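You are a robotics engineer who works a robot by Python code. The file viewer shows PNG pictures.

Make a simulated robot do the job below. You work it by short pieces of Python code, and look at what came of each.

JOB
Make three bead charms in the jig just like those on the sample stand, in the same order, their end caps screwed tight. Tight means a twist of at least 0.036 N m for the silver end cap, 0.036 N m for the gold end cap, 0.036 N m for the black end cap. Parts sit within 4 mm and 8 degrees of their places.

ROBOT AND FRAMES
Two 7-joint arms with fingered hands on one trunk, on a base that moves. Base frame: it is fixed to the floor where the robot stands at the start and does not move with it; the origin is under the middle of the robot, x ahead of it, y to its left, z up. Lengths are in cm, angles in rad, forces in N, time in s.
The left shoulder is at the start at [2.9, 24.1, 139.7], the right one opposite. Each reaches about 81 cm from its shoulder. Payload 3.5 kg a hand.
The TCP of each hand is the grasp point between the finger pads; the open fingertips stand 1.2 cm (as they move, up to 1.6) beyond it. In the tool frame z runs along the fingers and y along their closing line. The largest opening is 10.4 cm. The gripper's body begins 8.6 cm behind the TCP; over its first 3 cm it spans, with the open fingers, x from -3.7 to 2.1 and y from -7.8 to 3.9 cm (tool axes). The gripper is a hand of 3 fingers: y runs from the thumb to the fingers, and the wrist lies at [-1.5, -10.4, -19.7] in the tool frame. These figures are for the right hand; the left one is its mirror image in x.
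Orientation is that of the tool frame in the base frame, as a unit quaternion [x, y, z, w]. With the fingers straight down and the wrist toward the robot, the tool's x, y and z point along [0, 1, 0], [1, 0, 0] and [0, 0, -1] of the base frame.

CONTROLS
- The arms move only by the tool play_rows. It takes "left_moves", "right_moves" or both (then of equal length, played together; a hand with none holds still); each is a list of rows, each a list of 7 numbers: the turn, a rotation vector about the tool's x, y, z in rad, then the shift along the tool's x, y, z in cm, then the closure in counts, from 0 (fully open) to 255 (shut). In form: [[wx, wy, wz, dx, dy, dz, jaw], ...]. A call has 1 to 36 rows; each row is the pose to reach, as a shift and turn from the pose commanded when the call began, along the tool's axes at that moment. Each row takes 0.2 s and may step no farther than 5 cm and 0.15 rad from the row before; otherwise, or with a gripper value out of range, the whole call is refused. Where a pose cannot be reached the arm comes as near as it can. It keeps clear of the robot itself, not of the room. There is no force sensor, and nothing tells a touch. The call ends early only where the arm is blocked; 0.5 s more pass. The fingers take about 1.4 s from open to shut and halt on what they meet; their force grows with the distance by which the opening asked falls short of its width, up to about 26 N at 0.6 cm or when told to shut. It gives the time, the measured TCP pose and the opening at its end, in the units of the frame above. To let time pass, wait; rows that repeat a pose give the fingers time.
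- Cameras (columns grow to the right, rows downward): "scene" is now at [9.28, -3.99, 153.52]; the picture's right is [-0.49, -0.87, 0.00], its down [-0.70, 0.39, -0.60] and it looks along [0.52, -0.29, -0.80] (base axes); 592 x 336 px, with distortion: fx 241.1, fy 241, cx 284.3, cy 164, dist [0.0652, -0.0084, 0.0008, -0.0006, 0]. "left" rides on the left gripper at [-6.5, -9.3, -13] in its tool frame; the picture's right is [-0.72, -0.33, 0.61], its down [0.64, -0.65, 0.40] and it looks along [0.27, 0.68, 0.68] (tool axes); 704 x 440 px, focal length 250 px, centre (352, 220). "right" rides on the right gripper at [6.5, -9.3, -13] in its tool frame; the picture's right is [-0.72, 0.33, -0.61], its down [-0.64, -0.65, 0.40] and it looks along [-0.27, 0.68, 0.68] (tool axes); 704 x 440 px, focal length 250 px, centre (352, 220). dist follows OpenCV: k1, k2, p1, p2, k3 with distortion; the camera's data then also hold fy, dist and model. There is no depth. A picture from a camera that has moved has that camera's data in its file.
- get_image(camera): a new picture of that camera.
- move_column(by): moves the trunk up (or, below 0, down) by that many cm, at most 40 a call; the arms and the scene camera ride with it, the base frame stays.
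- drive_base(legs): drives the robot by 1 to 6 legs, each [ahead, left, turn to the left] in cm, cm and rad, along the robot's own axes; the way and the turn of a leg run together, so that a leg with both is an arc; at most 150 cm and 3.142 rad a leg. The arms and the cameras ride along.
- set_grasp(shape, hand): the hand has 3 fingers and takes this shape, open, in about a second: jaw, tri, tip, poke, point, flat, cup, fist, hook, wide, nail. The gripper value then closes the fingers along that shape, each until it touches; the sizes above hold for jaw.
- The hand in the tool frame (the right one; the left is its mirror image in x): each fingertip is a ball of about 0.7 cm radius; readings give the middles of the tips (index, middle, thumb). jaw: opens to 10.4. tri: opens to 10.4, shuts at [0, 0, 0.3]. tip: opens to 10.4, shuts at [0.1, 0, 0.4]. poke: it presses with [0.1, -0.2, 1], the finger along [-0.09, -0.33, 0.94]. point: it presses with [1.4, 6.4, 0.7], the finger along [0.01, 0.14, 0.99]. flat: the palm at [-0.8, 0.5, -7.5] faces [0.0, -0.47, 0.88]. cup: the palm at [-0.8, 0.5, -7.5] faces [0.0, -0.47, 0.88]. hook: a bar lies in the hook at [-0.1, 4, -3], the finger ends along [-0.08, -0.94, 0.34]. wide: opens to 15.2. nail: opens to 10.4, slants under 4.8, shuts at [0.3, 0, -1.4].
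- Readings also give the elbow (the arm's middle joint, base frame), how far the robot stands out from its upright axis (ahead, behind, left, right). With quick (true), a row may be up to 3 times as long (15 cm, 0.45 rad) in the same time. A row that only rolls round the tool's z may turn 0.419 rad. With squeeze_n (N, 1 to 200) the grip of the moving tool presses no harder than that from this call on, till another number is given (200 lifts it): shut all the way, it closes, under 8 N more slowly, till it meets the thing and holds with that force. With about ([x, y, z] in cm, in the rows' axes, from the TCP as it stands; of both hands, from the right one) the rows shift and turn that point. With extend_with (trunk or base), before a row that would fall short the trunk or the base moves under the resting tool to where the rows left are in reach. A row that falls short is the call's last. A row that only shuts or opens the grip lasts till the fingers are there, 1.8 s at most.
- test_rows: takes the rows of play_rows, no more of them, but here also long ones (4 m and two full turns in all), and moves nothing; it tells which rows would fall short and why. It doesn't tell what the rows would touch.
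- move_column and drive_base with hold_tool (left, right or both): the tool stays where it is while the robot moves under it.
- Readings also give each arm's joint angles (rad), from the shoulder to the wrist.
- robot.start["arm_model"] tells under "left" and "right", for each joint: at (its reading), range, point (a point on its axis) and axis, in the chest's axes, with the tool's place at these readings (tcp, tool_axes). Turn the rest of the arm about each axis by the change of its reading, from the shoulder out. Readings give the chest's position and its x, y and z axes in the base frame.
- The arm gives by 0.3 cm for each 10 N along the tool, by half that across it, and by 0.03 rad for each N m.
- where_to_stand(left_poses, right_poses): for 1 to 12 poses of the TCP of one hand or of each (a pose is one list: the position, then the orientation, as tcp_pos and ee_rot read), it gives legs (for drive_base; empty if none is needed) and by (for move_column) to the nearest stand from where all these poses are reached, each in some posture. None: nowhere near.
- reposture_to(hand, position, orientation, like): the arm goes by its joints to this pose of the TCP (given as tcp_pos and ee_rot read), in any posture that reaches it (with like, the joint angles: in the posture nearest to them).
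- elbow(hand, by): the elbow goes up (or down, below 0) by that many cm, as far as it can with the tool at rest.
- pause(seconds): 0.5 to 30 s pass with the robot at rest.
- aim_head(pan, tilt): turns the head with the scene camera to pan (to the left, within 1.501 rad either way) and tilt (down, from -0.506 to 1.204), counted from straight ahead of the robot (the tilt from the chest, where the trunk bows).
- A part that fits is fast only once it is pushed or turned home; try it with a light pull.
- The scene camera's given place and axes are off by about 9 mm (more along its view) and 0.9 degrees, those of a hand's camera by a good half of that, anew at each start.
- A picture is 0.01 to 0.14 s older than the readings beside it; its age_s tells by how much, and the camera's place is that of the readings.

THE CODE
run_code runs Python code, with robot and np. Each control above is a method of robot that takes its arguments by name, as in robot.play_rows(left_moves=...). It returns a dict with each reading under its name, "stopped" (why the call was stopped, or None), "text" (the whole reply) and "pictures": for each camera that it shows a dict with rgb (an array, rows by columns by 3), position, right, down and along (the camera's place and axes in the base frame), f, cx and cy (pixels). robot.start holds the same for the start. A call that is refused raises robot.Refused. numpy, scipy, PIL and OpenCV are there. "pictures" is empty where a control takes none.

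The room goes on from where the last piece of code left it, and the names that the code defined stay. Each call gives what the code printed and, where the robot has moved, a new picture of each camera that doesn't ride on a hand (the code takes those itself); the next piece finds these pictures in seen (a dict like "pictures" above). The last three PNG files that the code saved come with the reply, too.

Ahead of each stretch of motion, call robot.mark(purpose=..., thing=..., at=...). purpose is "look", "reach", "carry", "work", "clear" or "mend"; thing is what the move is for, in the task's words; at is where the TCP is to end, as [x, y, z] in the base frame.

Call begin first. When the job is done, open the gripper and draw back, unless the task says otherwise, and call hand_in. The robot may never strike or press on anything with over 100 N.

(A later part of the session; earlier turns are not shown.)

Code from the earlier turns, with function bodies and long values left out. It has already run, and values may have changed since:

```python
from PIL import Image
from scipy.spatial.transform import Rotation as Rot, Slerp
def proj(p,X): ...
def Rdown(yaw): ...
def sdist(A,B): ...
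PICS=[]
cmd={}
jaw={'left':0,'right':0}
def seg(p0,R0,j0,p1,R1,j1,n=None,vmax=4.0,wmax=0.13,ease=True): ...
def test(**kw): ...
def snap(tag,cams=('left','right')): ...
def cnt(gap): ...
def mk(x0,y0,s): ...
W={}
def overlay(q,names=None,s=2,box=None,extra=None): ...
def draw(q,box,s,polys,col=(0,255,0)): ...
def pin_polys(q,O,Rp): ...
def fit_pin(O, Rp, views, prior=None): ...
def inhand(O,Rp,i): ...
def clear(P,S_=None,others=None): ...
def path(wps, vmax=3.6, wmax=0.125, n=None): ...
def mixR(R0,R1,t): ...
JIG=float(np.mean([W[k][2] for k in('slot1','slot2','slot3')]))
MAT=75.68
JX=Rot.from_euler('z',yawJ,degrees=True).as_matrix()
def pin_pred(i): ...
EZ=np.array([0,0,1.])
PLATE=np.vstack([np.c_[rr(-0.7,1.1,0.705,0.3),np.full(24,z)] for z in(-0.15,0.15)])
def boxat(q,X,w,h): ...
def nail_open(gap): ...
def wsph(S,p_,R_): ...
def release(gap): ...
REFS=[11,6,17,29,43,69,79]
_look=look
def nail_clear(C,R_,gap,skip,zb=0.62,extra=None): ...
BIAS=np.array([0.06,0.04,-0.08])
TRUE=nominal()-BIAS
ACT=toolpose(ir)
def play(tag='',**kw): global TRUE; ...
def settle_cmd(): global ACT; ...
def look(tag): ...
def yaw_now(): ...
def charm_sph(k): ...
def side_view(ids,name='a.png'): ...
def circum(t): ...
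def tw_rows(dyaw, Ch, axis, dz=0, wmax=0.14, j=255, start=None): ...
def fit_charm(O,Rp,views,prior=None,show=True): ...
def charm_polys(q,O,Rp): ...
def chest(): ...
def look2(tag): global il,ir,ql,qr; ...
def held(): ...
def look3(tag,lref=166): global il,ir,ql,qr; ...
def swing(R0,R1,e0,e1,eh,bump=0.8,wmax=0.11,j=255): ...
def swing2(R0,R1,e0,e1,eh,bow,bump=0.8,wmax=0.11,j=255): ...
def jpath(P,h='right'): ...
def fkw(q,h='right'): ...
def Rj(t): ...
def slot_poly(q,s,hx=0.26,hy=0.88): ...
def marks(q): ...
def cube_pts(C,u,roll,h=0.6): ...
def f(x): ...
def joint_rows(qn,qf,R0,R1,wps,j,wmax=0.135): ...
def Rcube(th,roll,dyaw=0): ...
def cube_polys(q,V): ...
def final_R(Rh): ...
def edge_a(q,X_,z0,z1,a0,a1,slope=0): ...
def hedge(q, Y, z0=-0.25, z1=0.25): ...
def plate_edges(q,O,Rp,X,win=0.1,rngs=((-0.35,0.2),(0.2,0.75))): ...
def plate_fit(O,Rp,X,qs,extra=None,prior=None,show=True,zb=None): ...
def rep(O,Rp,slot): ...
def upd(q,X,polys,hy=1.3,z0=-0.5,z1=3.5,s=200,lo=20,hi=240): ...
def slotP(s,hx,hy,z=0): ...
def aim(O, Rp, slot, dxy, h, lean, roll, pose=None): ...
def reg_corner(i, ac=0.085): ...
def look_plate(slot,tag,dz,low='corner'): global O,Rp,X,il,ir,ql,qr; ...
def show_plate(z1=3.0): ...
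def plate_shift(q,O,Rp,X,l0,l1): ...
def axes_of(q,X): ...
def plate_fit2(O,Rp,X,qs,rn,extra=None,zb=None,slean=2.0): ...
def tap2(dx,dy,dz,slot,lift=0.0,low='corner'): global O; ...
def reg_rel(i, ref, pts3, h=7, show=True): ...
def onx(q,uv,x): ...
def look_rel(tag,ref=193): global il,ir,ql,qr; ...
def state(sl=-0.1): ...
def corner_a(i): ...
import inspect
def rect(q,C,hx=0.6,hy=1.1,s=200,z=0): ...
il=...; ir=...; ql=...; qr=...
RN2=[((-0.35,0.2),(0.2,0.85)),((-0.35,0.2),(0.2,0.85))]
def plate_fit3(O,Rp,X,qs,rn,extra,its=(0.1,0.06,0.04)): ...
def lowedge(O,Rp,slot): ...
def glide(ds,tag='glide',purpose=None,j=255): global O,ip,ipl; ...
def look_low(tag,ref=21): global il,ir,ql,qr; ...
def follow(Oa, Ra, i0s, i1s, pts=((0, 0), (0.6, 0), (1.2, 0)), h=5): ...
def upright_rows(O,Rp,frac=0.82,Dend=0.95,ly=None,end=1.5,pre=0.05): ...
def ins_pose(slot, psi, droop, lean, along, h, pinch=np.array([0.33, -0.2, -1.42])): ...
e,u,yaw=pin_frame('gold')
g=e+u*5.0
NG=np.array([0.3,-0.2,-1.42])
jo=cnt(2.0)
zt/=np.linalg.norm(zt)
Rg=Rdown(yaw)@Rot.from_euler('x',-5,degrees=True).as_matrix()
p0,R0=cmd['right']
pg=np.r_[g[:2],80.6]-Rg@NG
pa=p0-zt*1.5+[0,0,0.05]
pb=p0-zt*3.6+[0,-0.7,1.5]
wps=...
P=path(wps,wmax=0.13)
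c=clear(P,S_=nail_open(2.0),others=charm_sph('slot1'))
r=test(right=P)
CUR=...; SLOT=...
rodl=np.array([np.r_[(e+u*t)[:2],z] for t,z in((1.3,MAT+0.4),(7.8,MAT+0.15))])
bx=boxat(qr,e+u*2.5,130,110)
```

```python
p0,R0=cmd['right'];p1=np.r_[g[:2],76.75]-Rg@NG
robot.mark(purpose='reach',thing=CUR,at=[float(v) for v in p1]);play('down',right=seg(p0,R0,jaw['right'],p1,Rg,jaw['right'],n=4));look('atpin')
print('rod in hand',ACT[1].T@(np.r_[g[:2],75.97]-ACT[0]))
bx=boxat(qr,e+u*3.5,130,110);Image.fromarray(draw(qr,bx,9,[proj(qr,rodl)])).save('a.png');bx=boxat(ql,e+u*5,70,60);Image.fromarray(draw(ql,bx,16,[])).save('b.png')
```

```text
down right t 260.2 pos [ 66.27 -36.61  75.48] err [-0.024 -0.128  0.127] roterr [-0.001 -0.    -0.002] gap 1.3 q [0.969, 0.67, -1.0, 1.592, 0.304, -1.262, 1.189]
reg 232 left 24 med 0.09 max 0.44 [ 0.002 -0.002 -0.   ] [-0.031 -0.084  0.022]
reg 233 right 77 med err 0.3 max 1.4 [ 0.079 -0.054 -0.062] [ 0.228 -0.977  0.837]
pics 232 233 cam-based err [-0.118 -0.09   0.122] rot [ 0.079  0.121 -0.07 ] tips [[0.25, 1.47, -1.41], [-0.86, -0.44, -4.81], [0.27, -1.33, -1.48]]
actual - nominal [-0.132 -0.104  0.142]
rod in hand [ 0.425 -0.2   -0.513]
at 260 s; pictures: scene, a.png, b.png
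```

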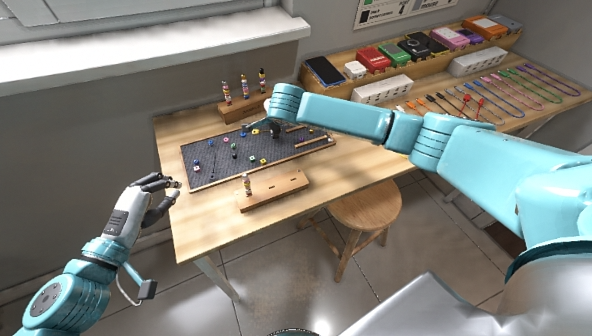

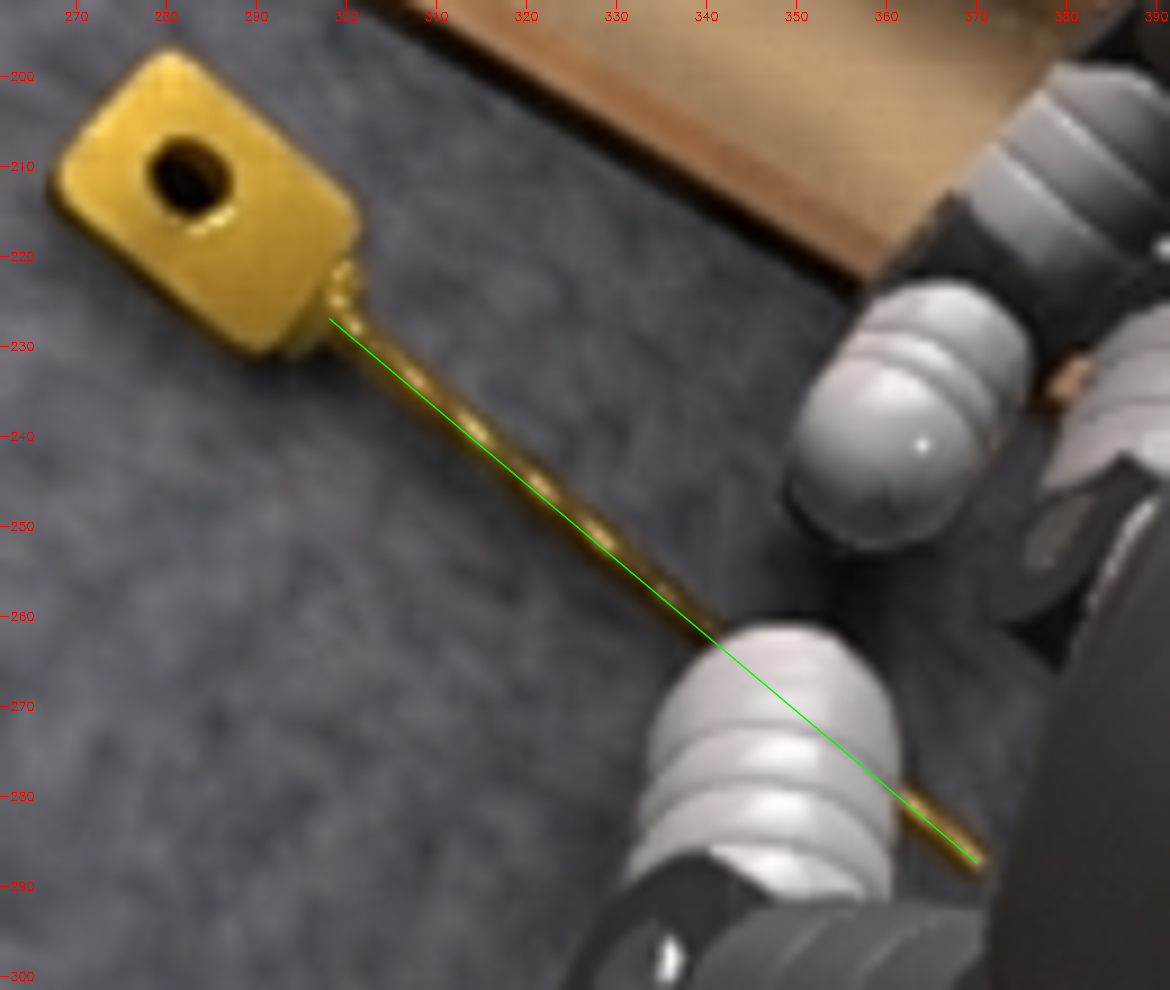

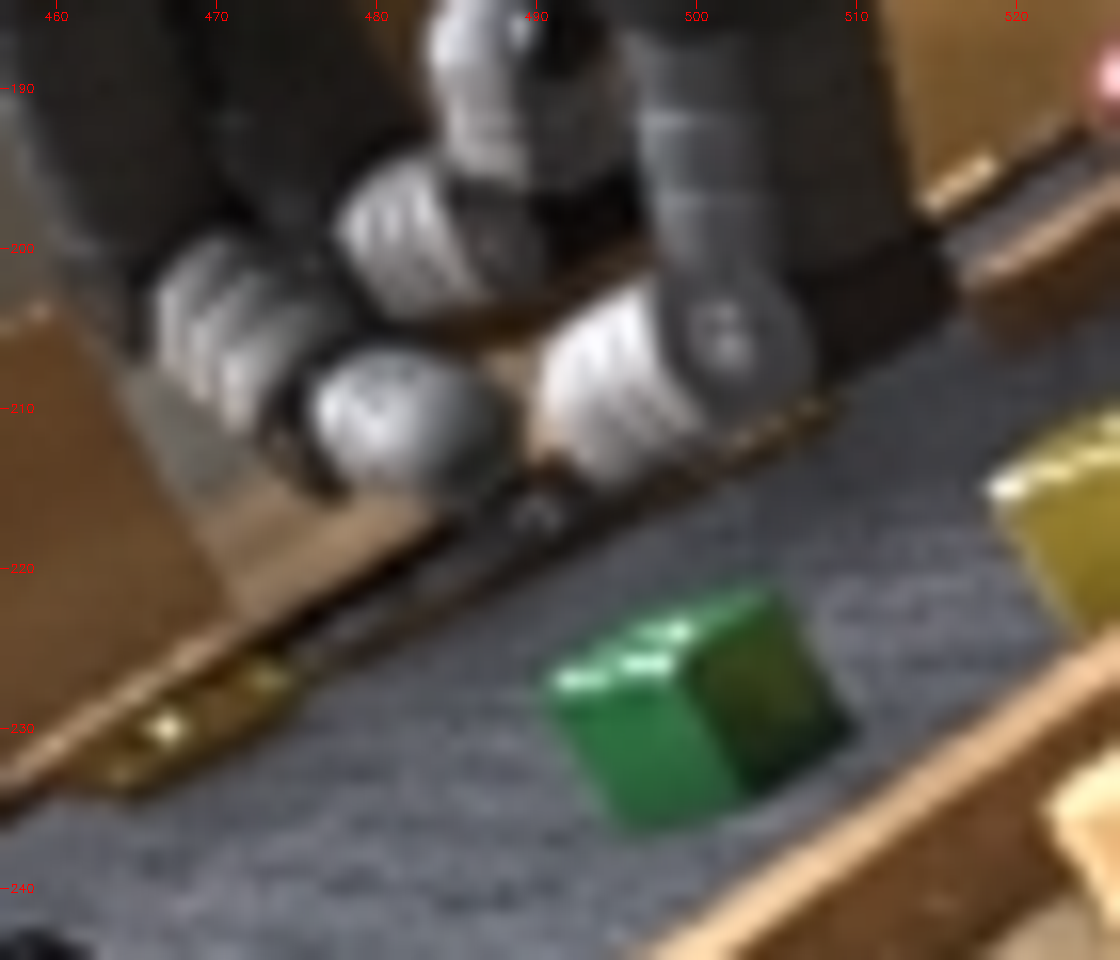

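```python
p0,R0=cmd['right'];j=jaw['right'];p2=p0+R0@np.array([0,0.03,0.78])
robot.mark(purpose='reach',thing=CUR,at=[float(v) for v in p2]);r=play('press',right=[(p0+(p2-p0)*0.6,R0,j),(p2,R0,j),(p2,R0,j),(p2,R0,255)],squeeze_n=5);print(r['right_fingertips'])
s=snap('pinshut');il,ir=s['left']['idx'],s['right']['idx']
Image.fromarray(draw(PICS[ir],(260,180,400,300),9,[])).save('a.png');Image.fromarray(draw(PICS[il],(455,185,525,245),16,[])).save('b.png')
```

```text
press right t 262.3 pos [ 66.44 -36.6   74.74] err [ 0.068 -0.08   0.153] roterr [-0.001 -0.004 -0.001] gap 0.01 q [0.962, 0.66, -1.002, 1.567, 0.291, -1.241, 1.19]
[[0.41, 0.35, -1.37], [-0.9, -0.4, -5.0], [0.31, -0.87, -1.61]]
at 262 s; pictures: scene, a.png, b.png
```

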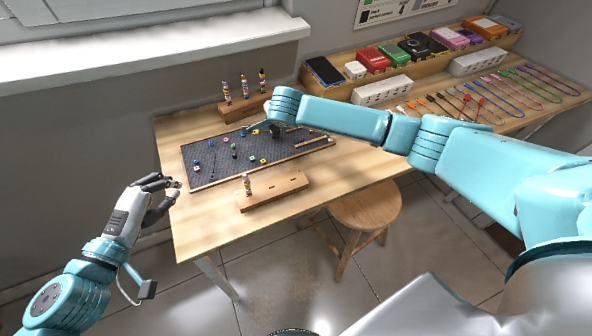

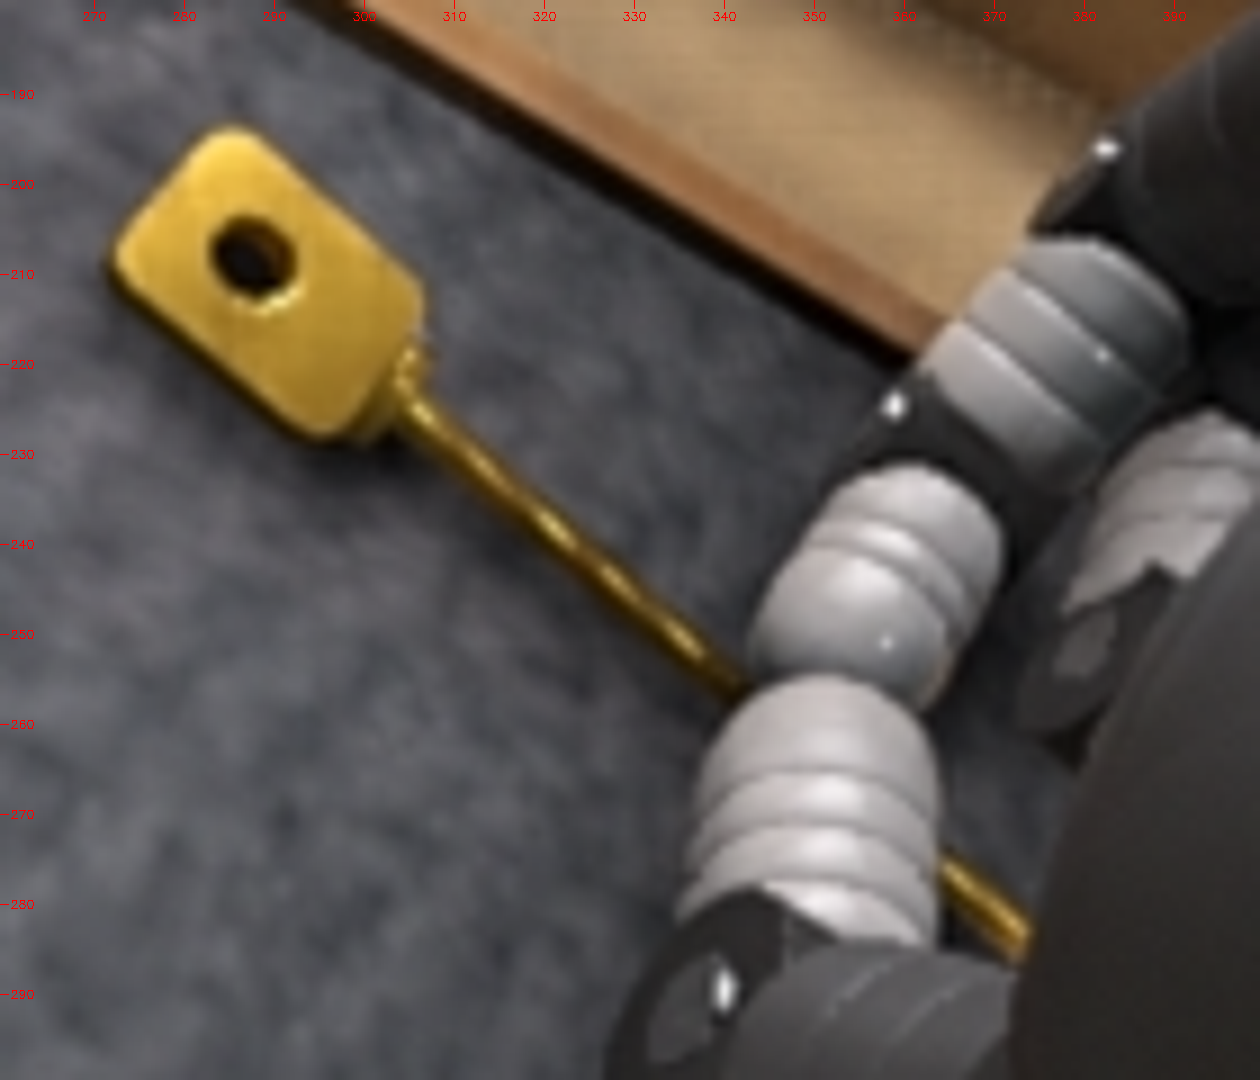

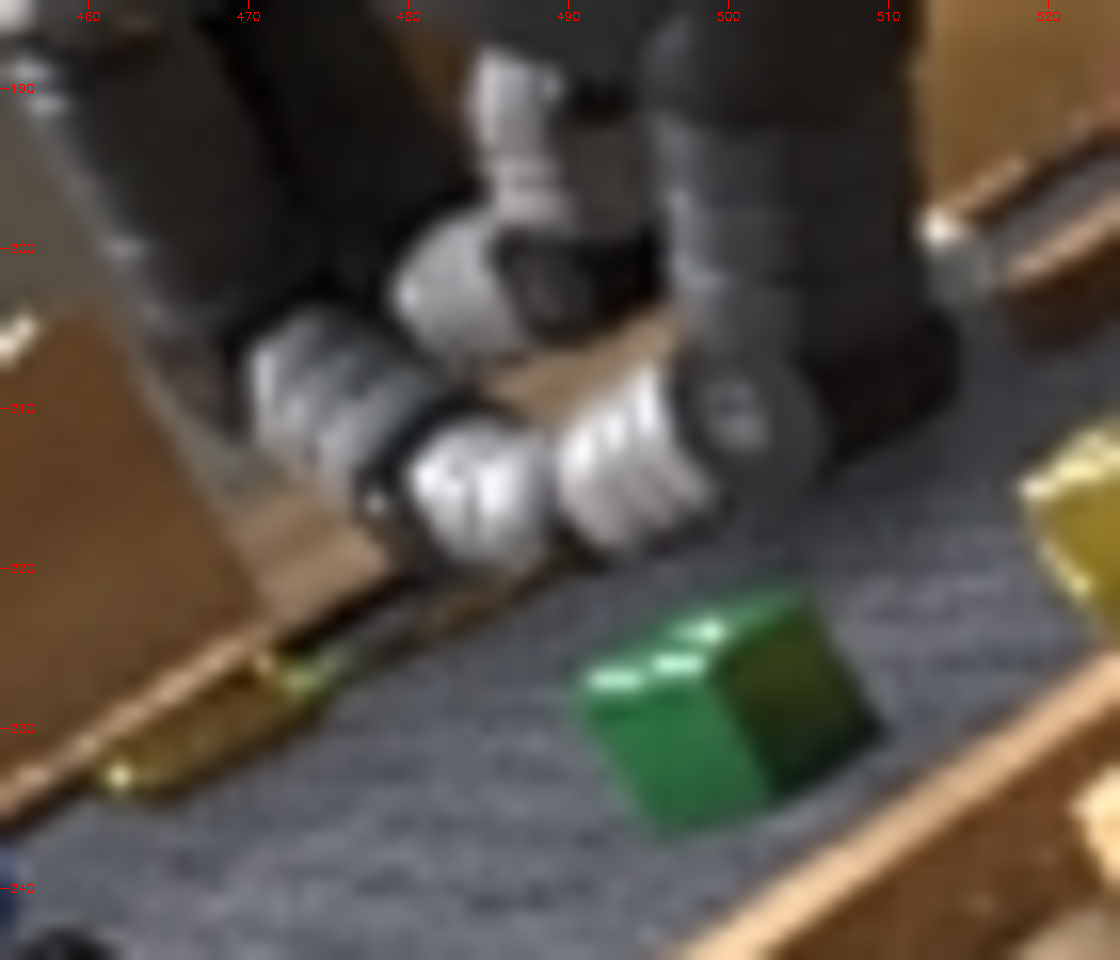

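```python
p0,R0=cmd['right'];P=[(p0+[0,0,z],R0,255) for z in(0.4,1.1,1.9,2.7,3.2)]
robot.mark(purpose='carry',thing=CUR,at=[float(v) for v in P[-1][0]]);r=play('lift',right=P);look('pinlift')
Image.fromarray(draw(PICS[ir],(260,180,400,300),9,[])).save('a.png');Image.fromarray(draw(PICS[il],(440,160,520,240),15,[])).save('b.png')
```

```text
lift right t 263.7 pos [ 66.46 -36.69  77.9 ] err [ 0.088 -0.17   0.113] roterr [-0.001 -0.004  0.002] gap 0.01 q [0.995, 0.679, -0.974, 1.63, 0.335, -1.312, 1.159]
reg 236 left 24 med 0.11 max 0.43 [ 0.014 -0.01  -0.002] [-0.429 -0.136 -0.047]
reg 237 right 78 med err 0.25 max 0.7 [0.039 0.124 0.054] [-1.088 -0.692 -1.58 ]
pics 236 237 cam-based err [ 0.039 -0.108  0.027] rot [-0.069 -0.048  0.041] tips [[0.41, 0.35, -1.37], [-0.86, -0.34, -5.74], [0.31, -0.87, -1.61]]
actual - nominal [ 0.013 -0.129  0.056]
at 264 s; pictures: scene, a.png, b.png
```

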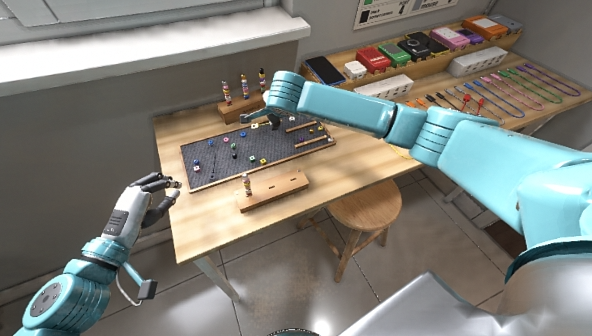

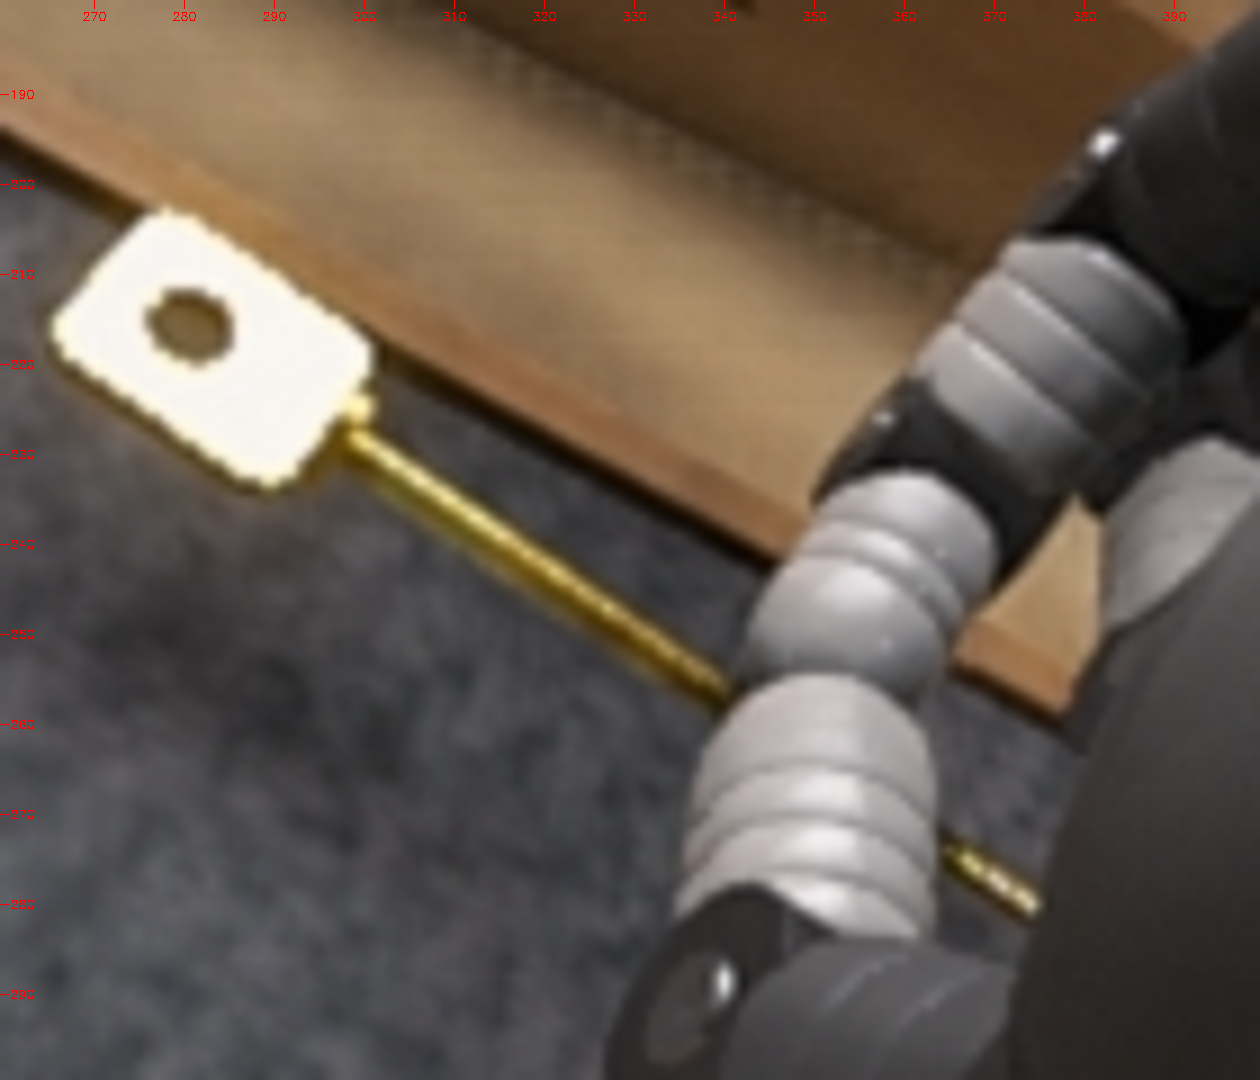

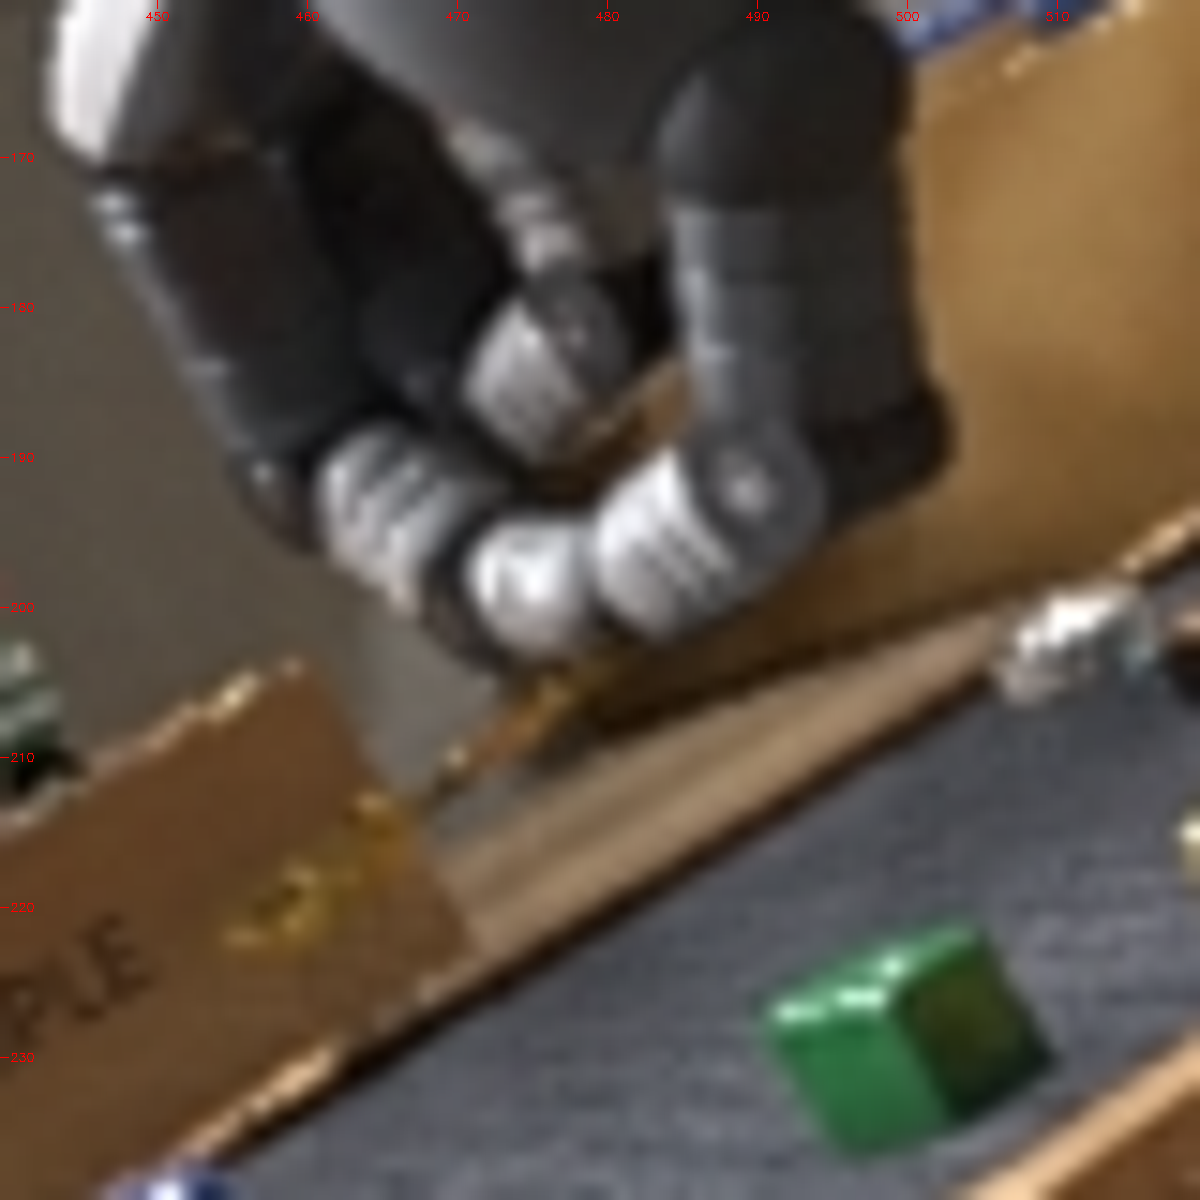

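```python
fr=mk(260,180,9);fl=mk(440,160,15)
O0=np.r_[e[:2],78.6];R0_=np.array([u,np.cross(EZ,u),EZ]).T
O,Rp=fit_pin(O0,R0_,[(qr,dict(eye=fr(190,327),edge=[fr(*a) for a in((80,285),(130,228),(225,235),(330,312),(90,385),(150,432),(215,478))],rod=[fr(*a) for a in((400,465),(550,570),(700,680),(975,866))])),(ql,dict(eye=fl(285,905),rod=[fl(450,775),fl(590,672)]))])
PIN=inhand(O,Rp,ir);Rf=final_R(PIN[1]);print(Rf.round(3),'psi',np.degrees(np.arctan2(Rf[1,2],Rf[0,2]))+5.7,'pitch',-np.degrees(np.arcsin(Rf[2,2])))
Image.fromarray(draw(qr,(260,180,400,300),9,pin_polys(qr,O,Rp))).save('a.png');Image.fromarray(draw(ql,(440,160,520,240),15,pin_polys(ql,O,Rp))).save('b.png')
```

```text
fit cost 12.7 sd [0.05  0.028 0.062] [4.498 1.448 1.12 ] dil [-0.047  0.   ]
in hand eye [ 5.336 -0.145 -0.259] axes [[-0.982, -0.036, -0.184], [-0.019, 0.996, -0.092], [0.187, -0.087, -0.979]] rod at fingers [ 0.35  -0.327 -1.194] along 5.08
[[-0.188  0.185  0.965]
 [-0.001  0.982 -0.188]
 [-0.982 -0.036 -0.184]] psi -5.341038137023058 pitch 10.617003523440072
at 264 s; pictures: a.png, b.png
```

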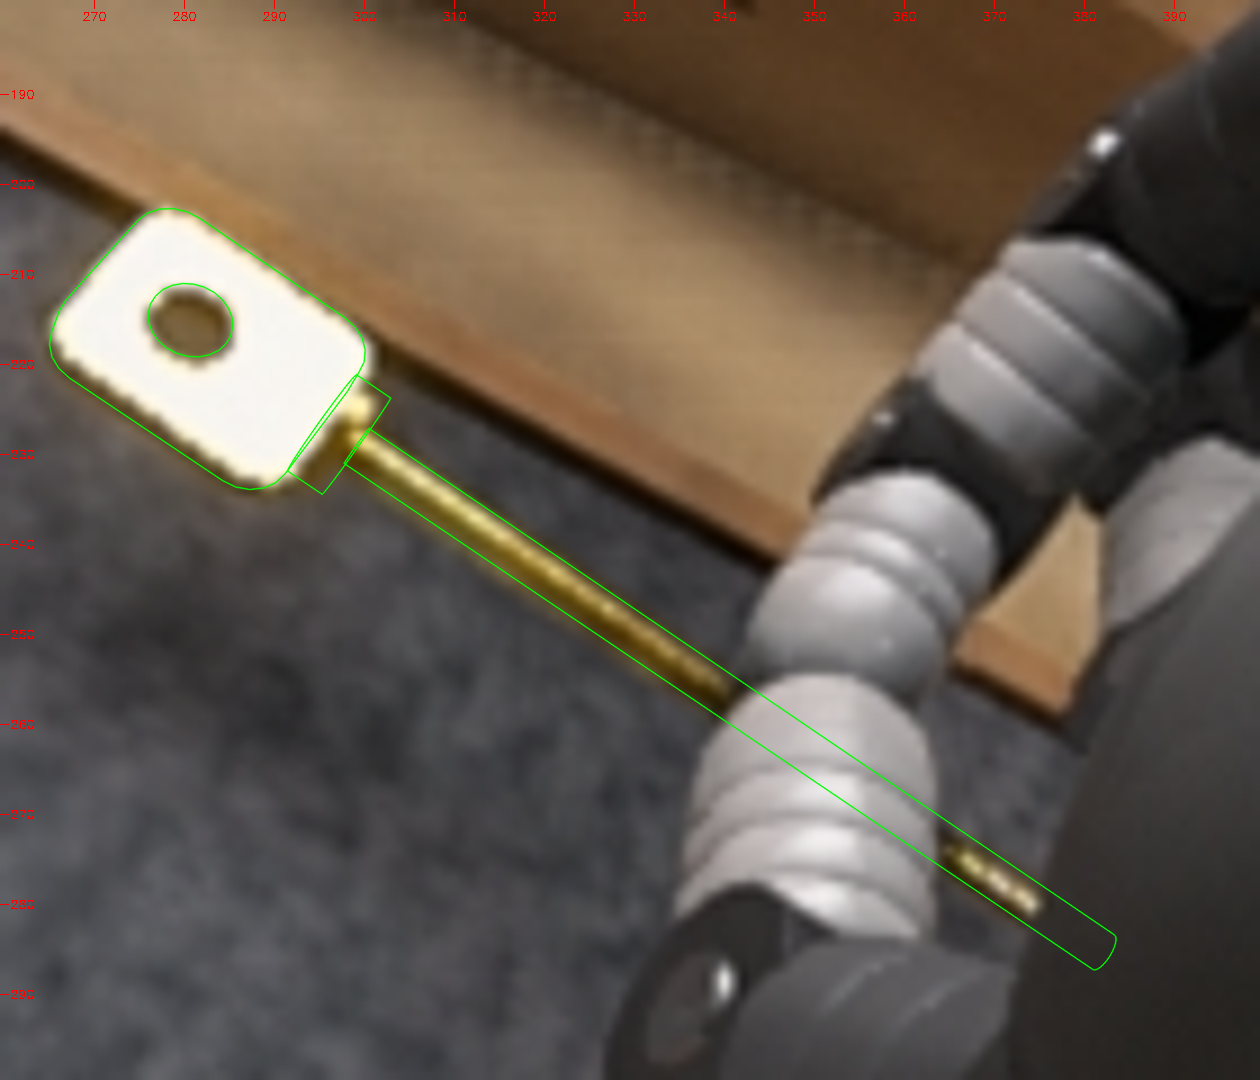

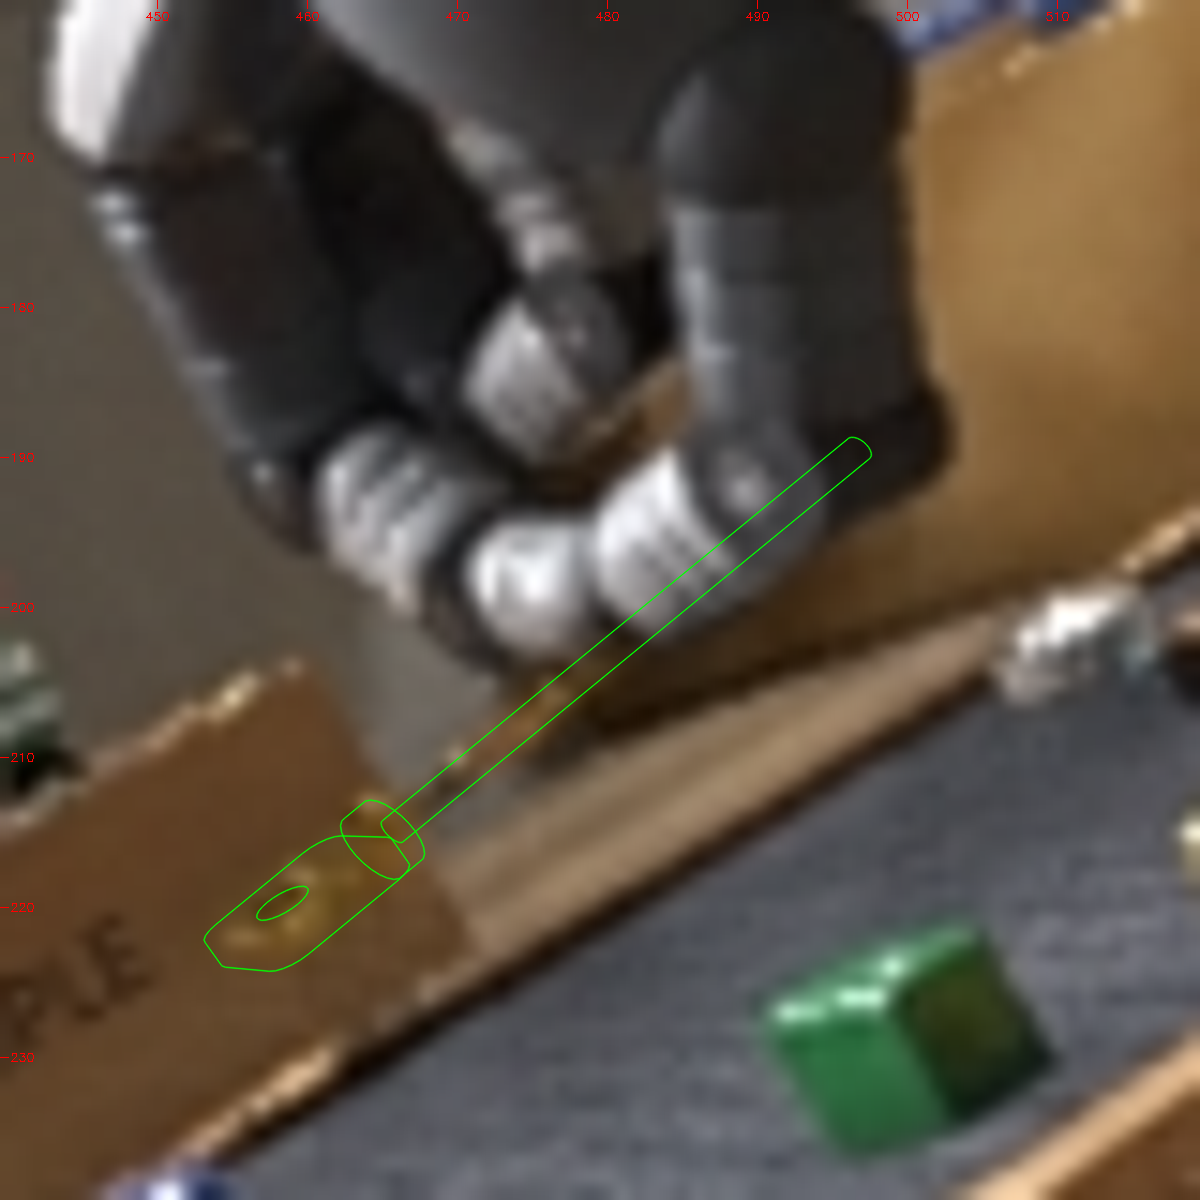

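```python
def pin_goal(PINh,slot,dxy,h,lx,ly):
    o,Rh=PINh;Rf=final_R(Rh);R_=Rot.from_rotvec(JX@np.radians([-ly,0,0])).as_matrix()@Rot.from_rotvec(JX@np.radians([0,lx,0])).as_matrix()@Rf
    bh=o-0.7*Rh[:,0];b=np.r_[W[slot][:2],JIG+h]+JX@np.r_[dxy,0];return b-R_@bh,R_
for lx,ly,h,dx in((20,-9,0.7,-0.7),(20,-9,-0.15,0),(18,-9,-0.15,0),(20,-11,-0.15,0),(10,-9,-0.35,0),(0,-8,-1.0,0)):
    p_,R_=pin_goal(PIN,'slot2',(dx,0),h,lx,ly);A=wsph(nail_open(0 if lx else 1.0),p_,R_);print(lx,ly,h,round(float(sdist(A,charm_sph('slot1'))),2),p_.round(1),(p_+R_@[6.5,-9.3,-13]).round(1))
p0,R0=cmd['right'];bh=PIN[0]-0.7*PIN[1][:,0];e0=p0+R0@bh
pt,Rt=pin_goal(PIN,'slot2',(-0.62,-0.05),0.62,19,-10);pm,_=pin_goal(PIN,'slot2',(-1.1,-0.35),1.25,19,-10);e1=pm+Rt@bh
P=swing2(R0,Rt,e0,e1,bh,(0,0,0),bump=2.0)
P=P[:-1]+seg(*P[-2][:2],255,pm,Rt,255,n=1)+seg(pm,Rt,255,pt,Rt,255,n=2)
print(len(P));print(clear(P,S_=nail_open(0),others=charm_sph('slot1')));print(np.array([a[0]+a[1]@bh for a in P]).round(1).T);r=test(right=P);print(jpath(P)[::3].round(2))
```

```text
20 -9 0.7 0.28 [ 51.1 -27.8  83.1] [ 35.2 -34.6  83.4]
20 -9 -0.15 0.29 [ 51.8 -27.9  82.3] [ 35.9 -34.7  82.6]
18 -9 -0.15 0.22 [ 51.6 -27.9  82.4] [ 35.7 -34.6  82.2]
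20 -11 -0.15 0.5 [ 51.8 -28.   82.3] [ 35.9 -34.9  82.3]
10 -9 -0.35 0.19 [ 50.8 -27.9  82.5] [ 35.  -34.2  80.2]
0 -8 -1.0 0.12 [ 49.8 -27.7  82.2] [ 34.4 -33.8  77.5]
21
[[ 2.6  3.   3.5  4.   4.4  4.9  5.3  5.7  6.1  6.4  6.6  6.8  6.6  6.2  5.8  5.8  5.8  5.8  5.8  5.5  5.2]
 [16.9 16.8 17.  17.4 18.1 18.9 19.9 21.  21.1 20.3 19.6 18.8 18.  17.2 16.5 16.1 15.9 15.9 15.9 15.6 15.3]
 [ 9.1  8.   6.6  5.6  5.   5.   5.4  6.2  7.3  8.5  8.7  7.6  6.5  5.4  4.2  3.   1.8  1.1  0.9  0.7  0.4]]
[[ 67.9  67.1  65.9  64.6  63.4  62.2  61.   59.8  58.5  57.3  56.1  54.9  53.6  52.4  51.2  50.   48.7  47.9  47.5  47.8  48. ]
 [-30.8 -30.6 -30.4 -30.2 -30.  -29.8 -29.5 -29.3 -29.1 -28.9 -28.7 -28.5 -28.3 -28.1 -27.9 -27.6 -27.4 -27.3 -27.2 -27.1 -27. ]
 [ 78.   78.3  78.6  79.   79.3  79.5  79.8  79.9  80.   80.1  80.1  80.   79.8  79.7  79.4  79.2  78.9  78.7  78.6  78.3  78. ]]
every row is in reach
right fingertips at the last pose, as now bent (base frame): [[49.7, -27.4, 83.5], [46.4, -27.9, 86.6], [49.3, -28.7, 83.5]]
[[ 0.99  0.69 -0.98  1.65  0.33 -1.31  1.15]
 [ 0.97  0.8  -1.05  1.85  0.22 -1.25  1.04]
 [ 0.95  0.91 -1.12  2.03  0.09 -1.15  0.91]
 [ 0.93  1.01 -1.2   2.17 -0.06 -1.03  0.78]
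 [ 0.9   1.1  -1.28  2.27 -0.22 -0.88  0.64]
 [ 0.87  1.18 -1.36  2.35 -0.39 -0.73  0.49]
 [ 0.86  1.22 -1.41  2.39 -0.49 -0.63  0.37]]
at 264 s; pictures: scene
```

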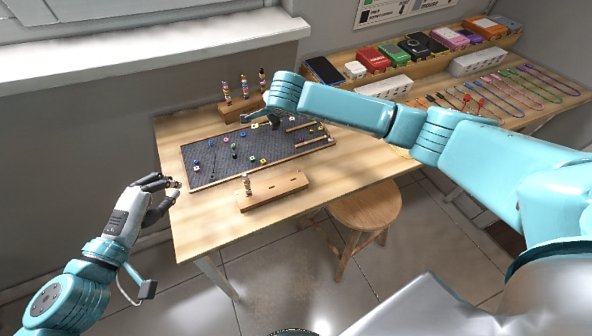

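```python
robot.mark(purpose='carry',thing=CUR,at=[float(v) for v in P[-1][0]]);ip=ir;ipl=il;play('swing',right=P);look_low('hover',219)
X=W[SLOT].copy();O,Rp=pin_pred(ir);rep(O,Rp,SLOT);show_plate();Image.fromarray(np.hstack([PICS[il]['rgb'],PICS[ir]['rgb']])).save('a.png')
```

```text
swing right t 268.2 pos [ 50.77 -27.91  83.03] err [-0.289  0.039 -0.058] roterr [-0.002 -0.003  0.002] gap 0.01 q [0.843, 1.19, -1.417, 2.353, -0.518, -0.628, 0.387]
reg 238 left 22 med 0.14 max 2.59 [ 0.018 -0.009 -0.004] [-0.302 -0.115 -0.021]
reg 239 right 6 med 0.1 max 0.5 [-0.022  0.018 -0.029] [-1.601 -1.241  3.093]
238 239 [[0.41, 0.35, -1.37], [-0.86, -0.34, -5.74], [0.38, -0.72, -1.55]] hand moved [-16.252   7.202   5.316]
plate end rel slot [-0.726  0.036  0.655] lean x,y deg [18.5 -9.4] roll 3.4
at 268 s; pictures: scene, b.png, a.png
```

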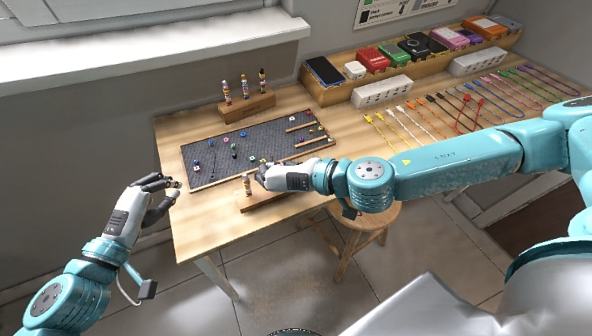

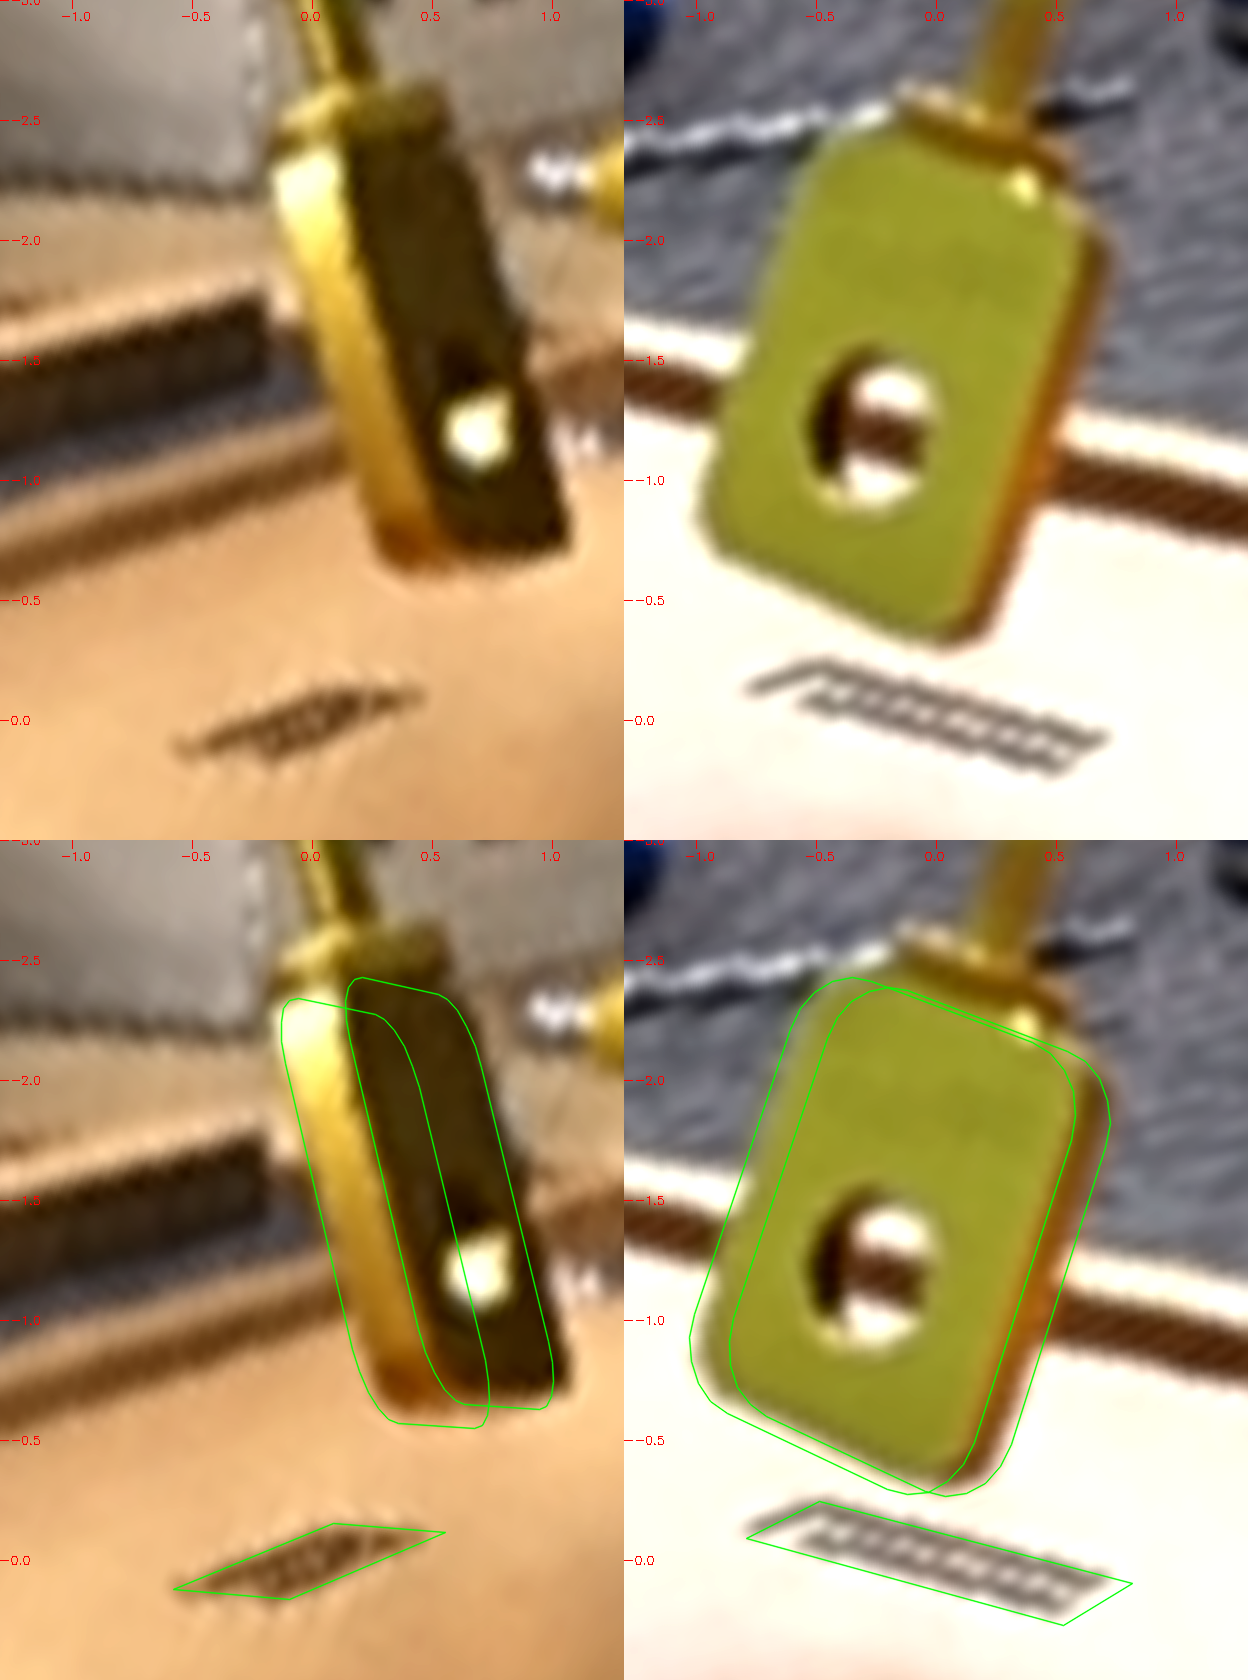

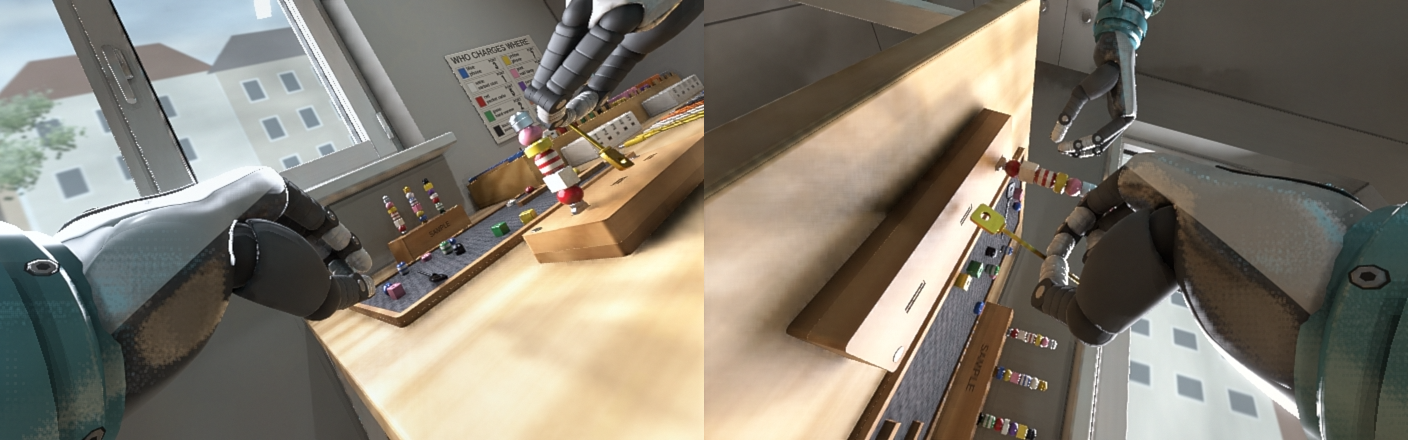

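```python
O,Rp=plate_fit3(O+[0,0,0.04],Rp,X,[ql,qr],RN2,[[('eye',0.67,1.32,0.05),('rod',0.08,2.85,0.02)],[('eye',-0.267,1.21,0.02),('rod',0.33,2.85,0.02)]],its=(0.07,0.05,0.04));rep(O,Rp,SLOT);lowedge(O,Rp,SLOT);show_plate()
def lowpt(O,Rp,slot):
    V_=(PLATE@Rp.T+O-W[slot])@JX;k=V_[:,2].argmin();print('lowest point',V_[k].round(3),'y range near the end',V_[V_[:,2]<V_[k,2]+0.45,1].min().round(2),V_[V_[:,2]<V_[k,2]+0.45,1].max().round(2))
    n=JX.T@Rp[:,2];n*=np.sign(n[0]);t=JX.T@Rp[:,0];w=np.cross(t,n);print('edge direction in plan',np.degrees(np.arctan2(-w[0]*np.sign(w[1]),abs(w[1]))).round(1),'face direction in plan',np.degrees(np.arctan2(n[1],n[0])).round(1));return V_[k]
lowpt(O,Rp,SLOT)
```

```text
cost 11.7 sd [0.01  0.013 0.017] [0.6   0.704 0.855] res [ 0.1  0.   0.   0.3  0.  -2.  -0.4  1.   0.2 -1.1  0.2 -0.2 -0.3  2.2  1.7 -1.4 -0.  -0.3 -0.  -0.4  0.5 -0.3]
plate end rel slot [-0.767 -0.015  0.693] lean x,y deg [20.4 -7.9] roll 0.9
far edge [-0.622 -0.013  0.638] near edge [-0.912 -0.018  0.749]
lowest point [-0.642 -0.414  0.586] y range near the end -0.76 0.64
edge direction in plan -2.1 face direction in plan 0.9
at 268 s; pictures: b.png
```

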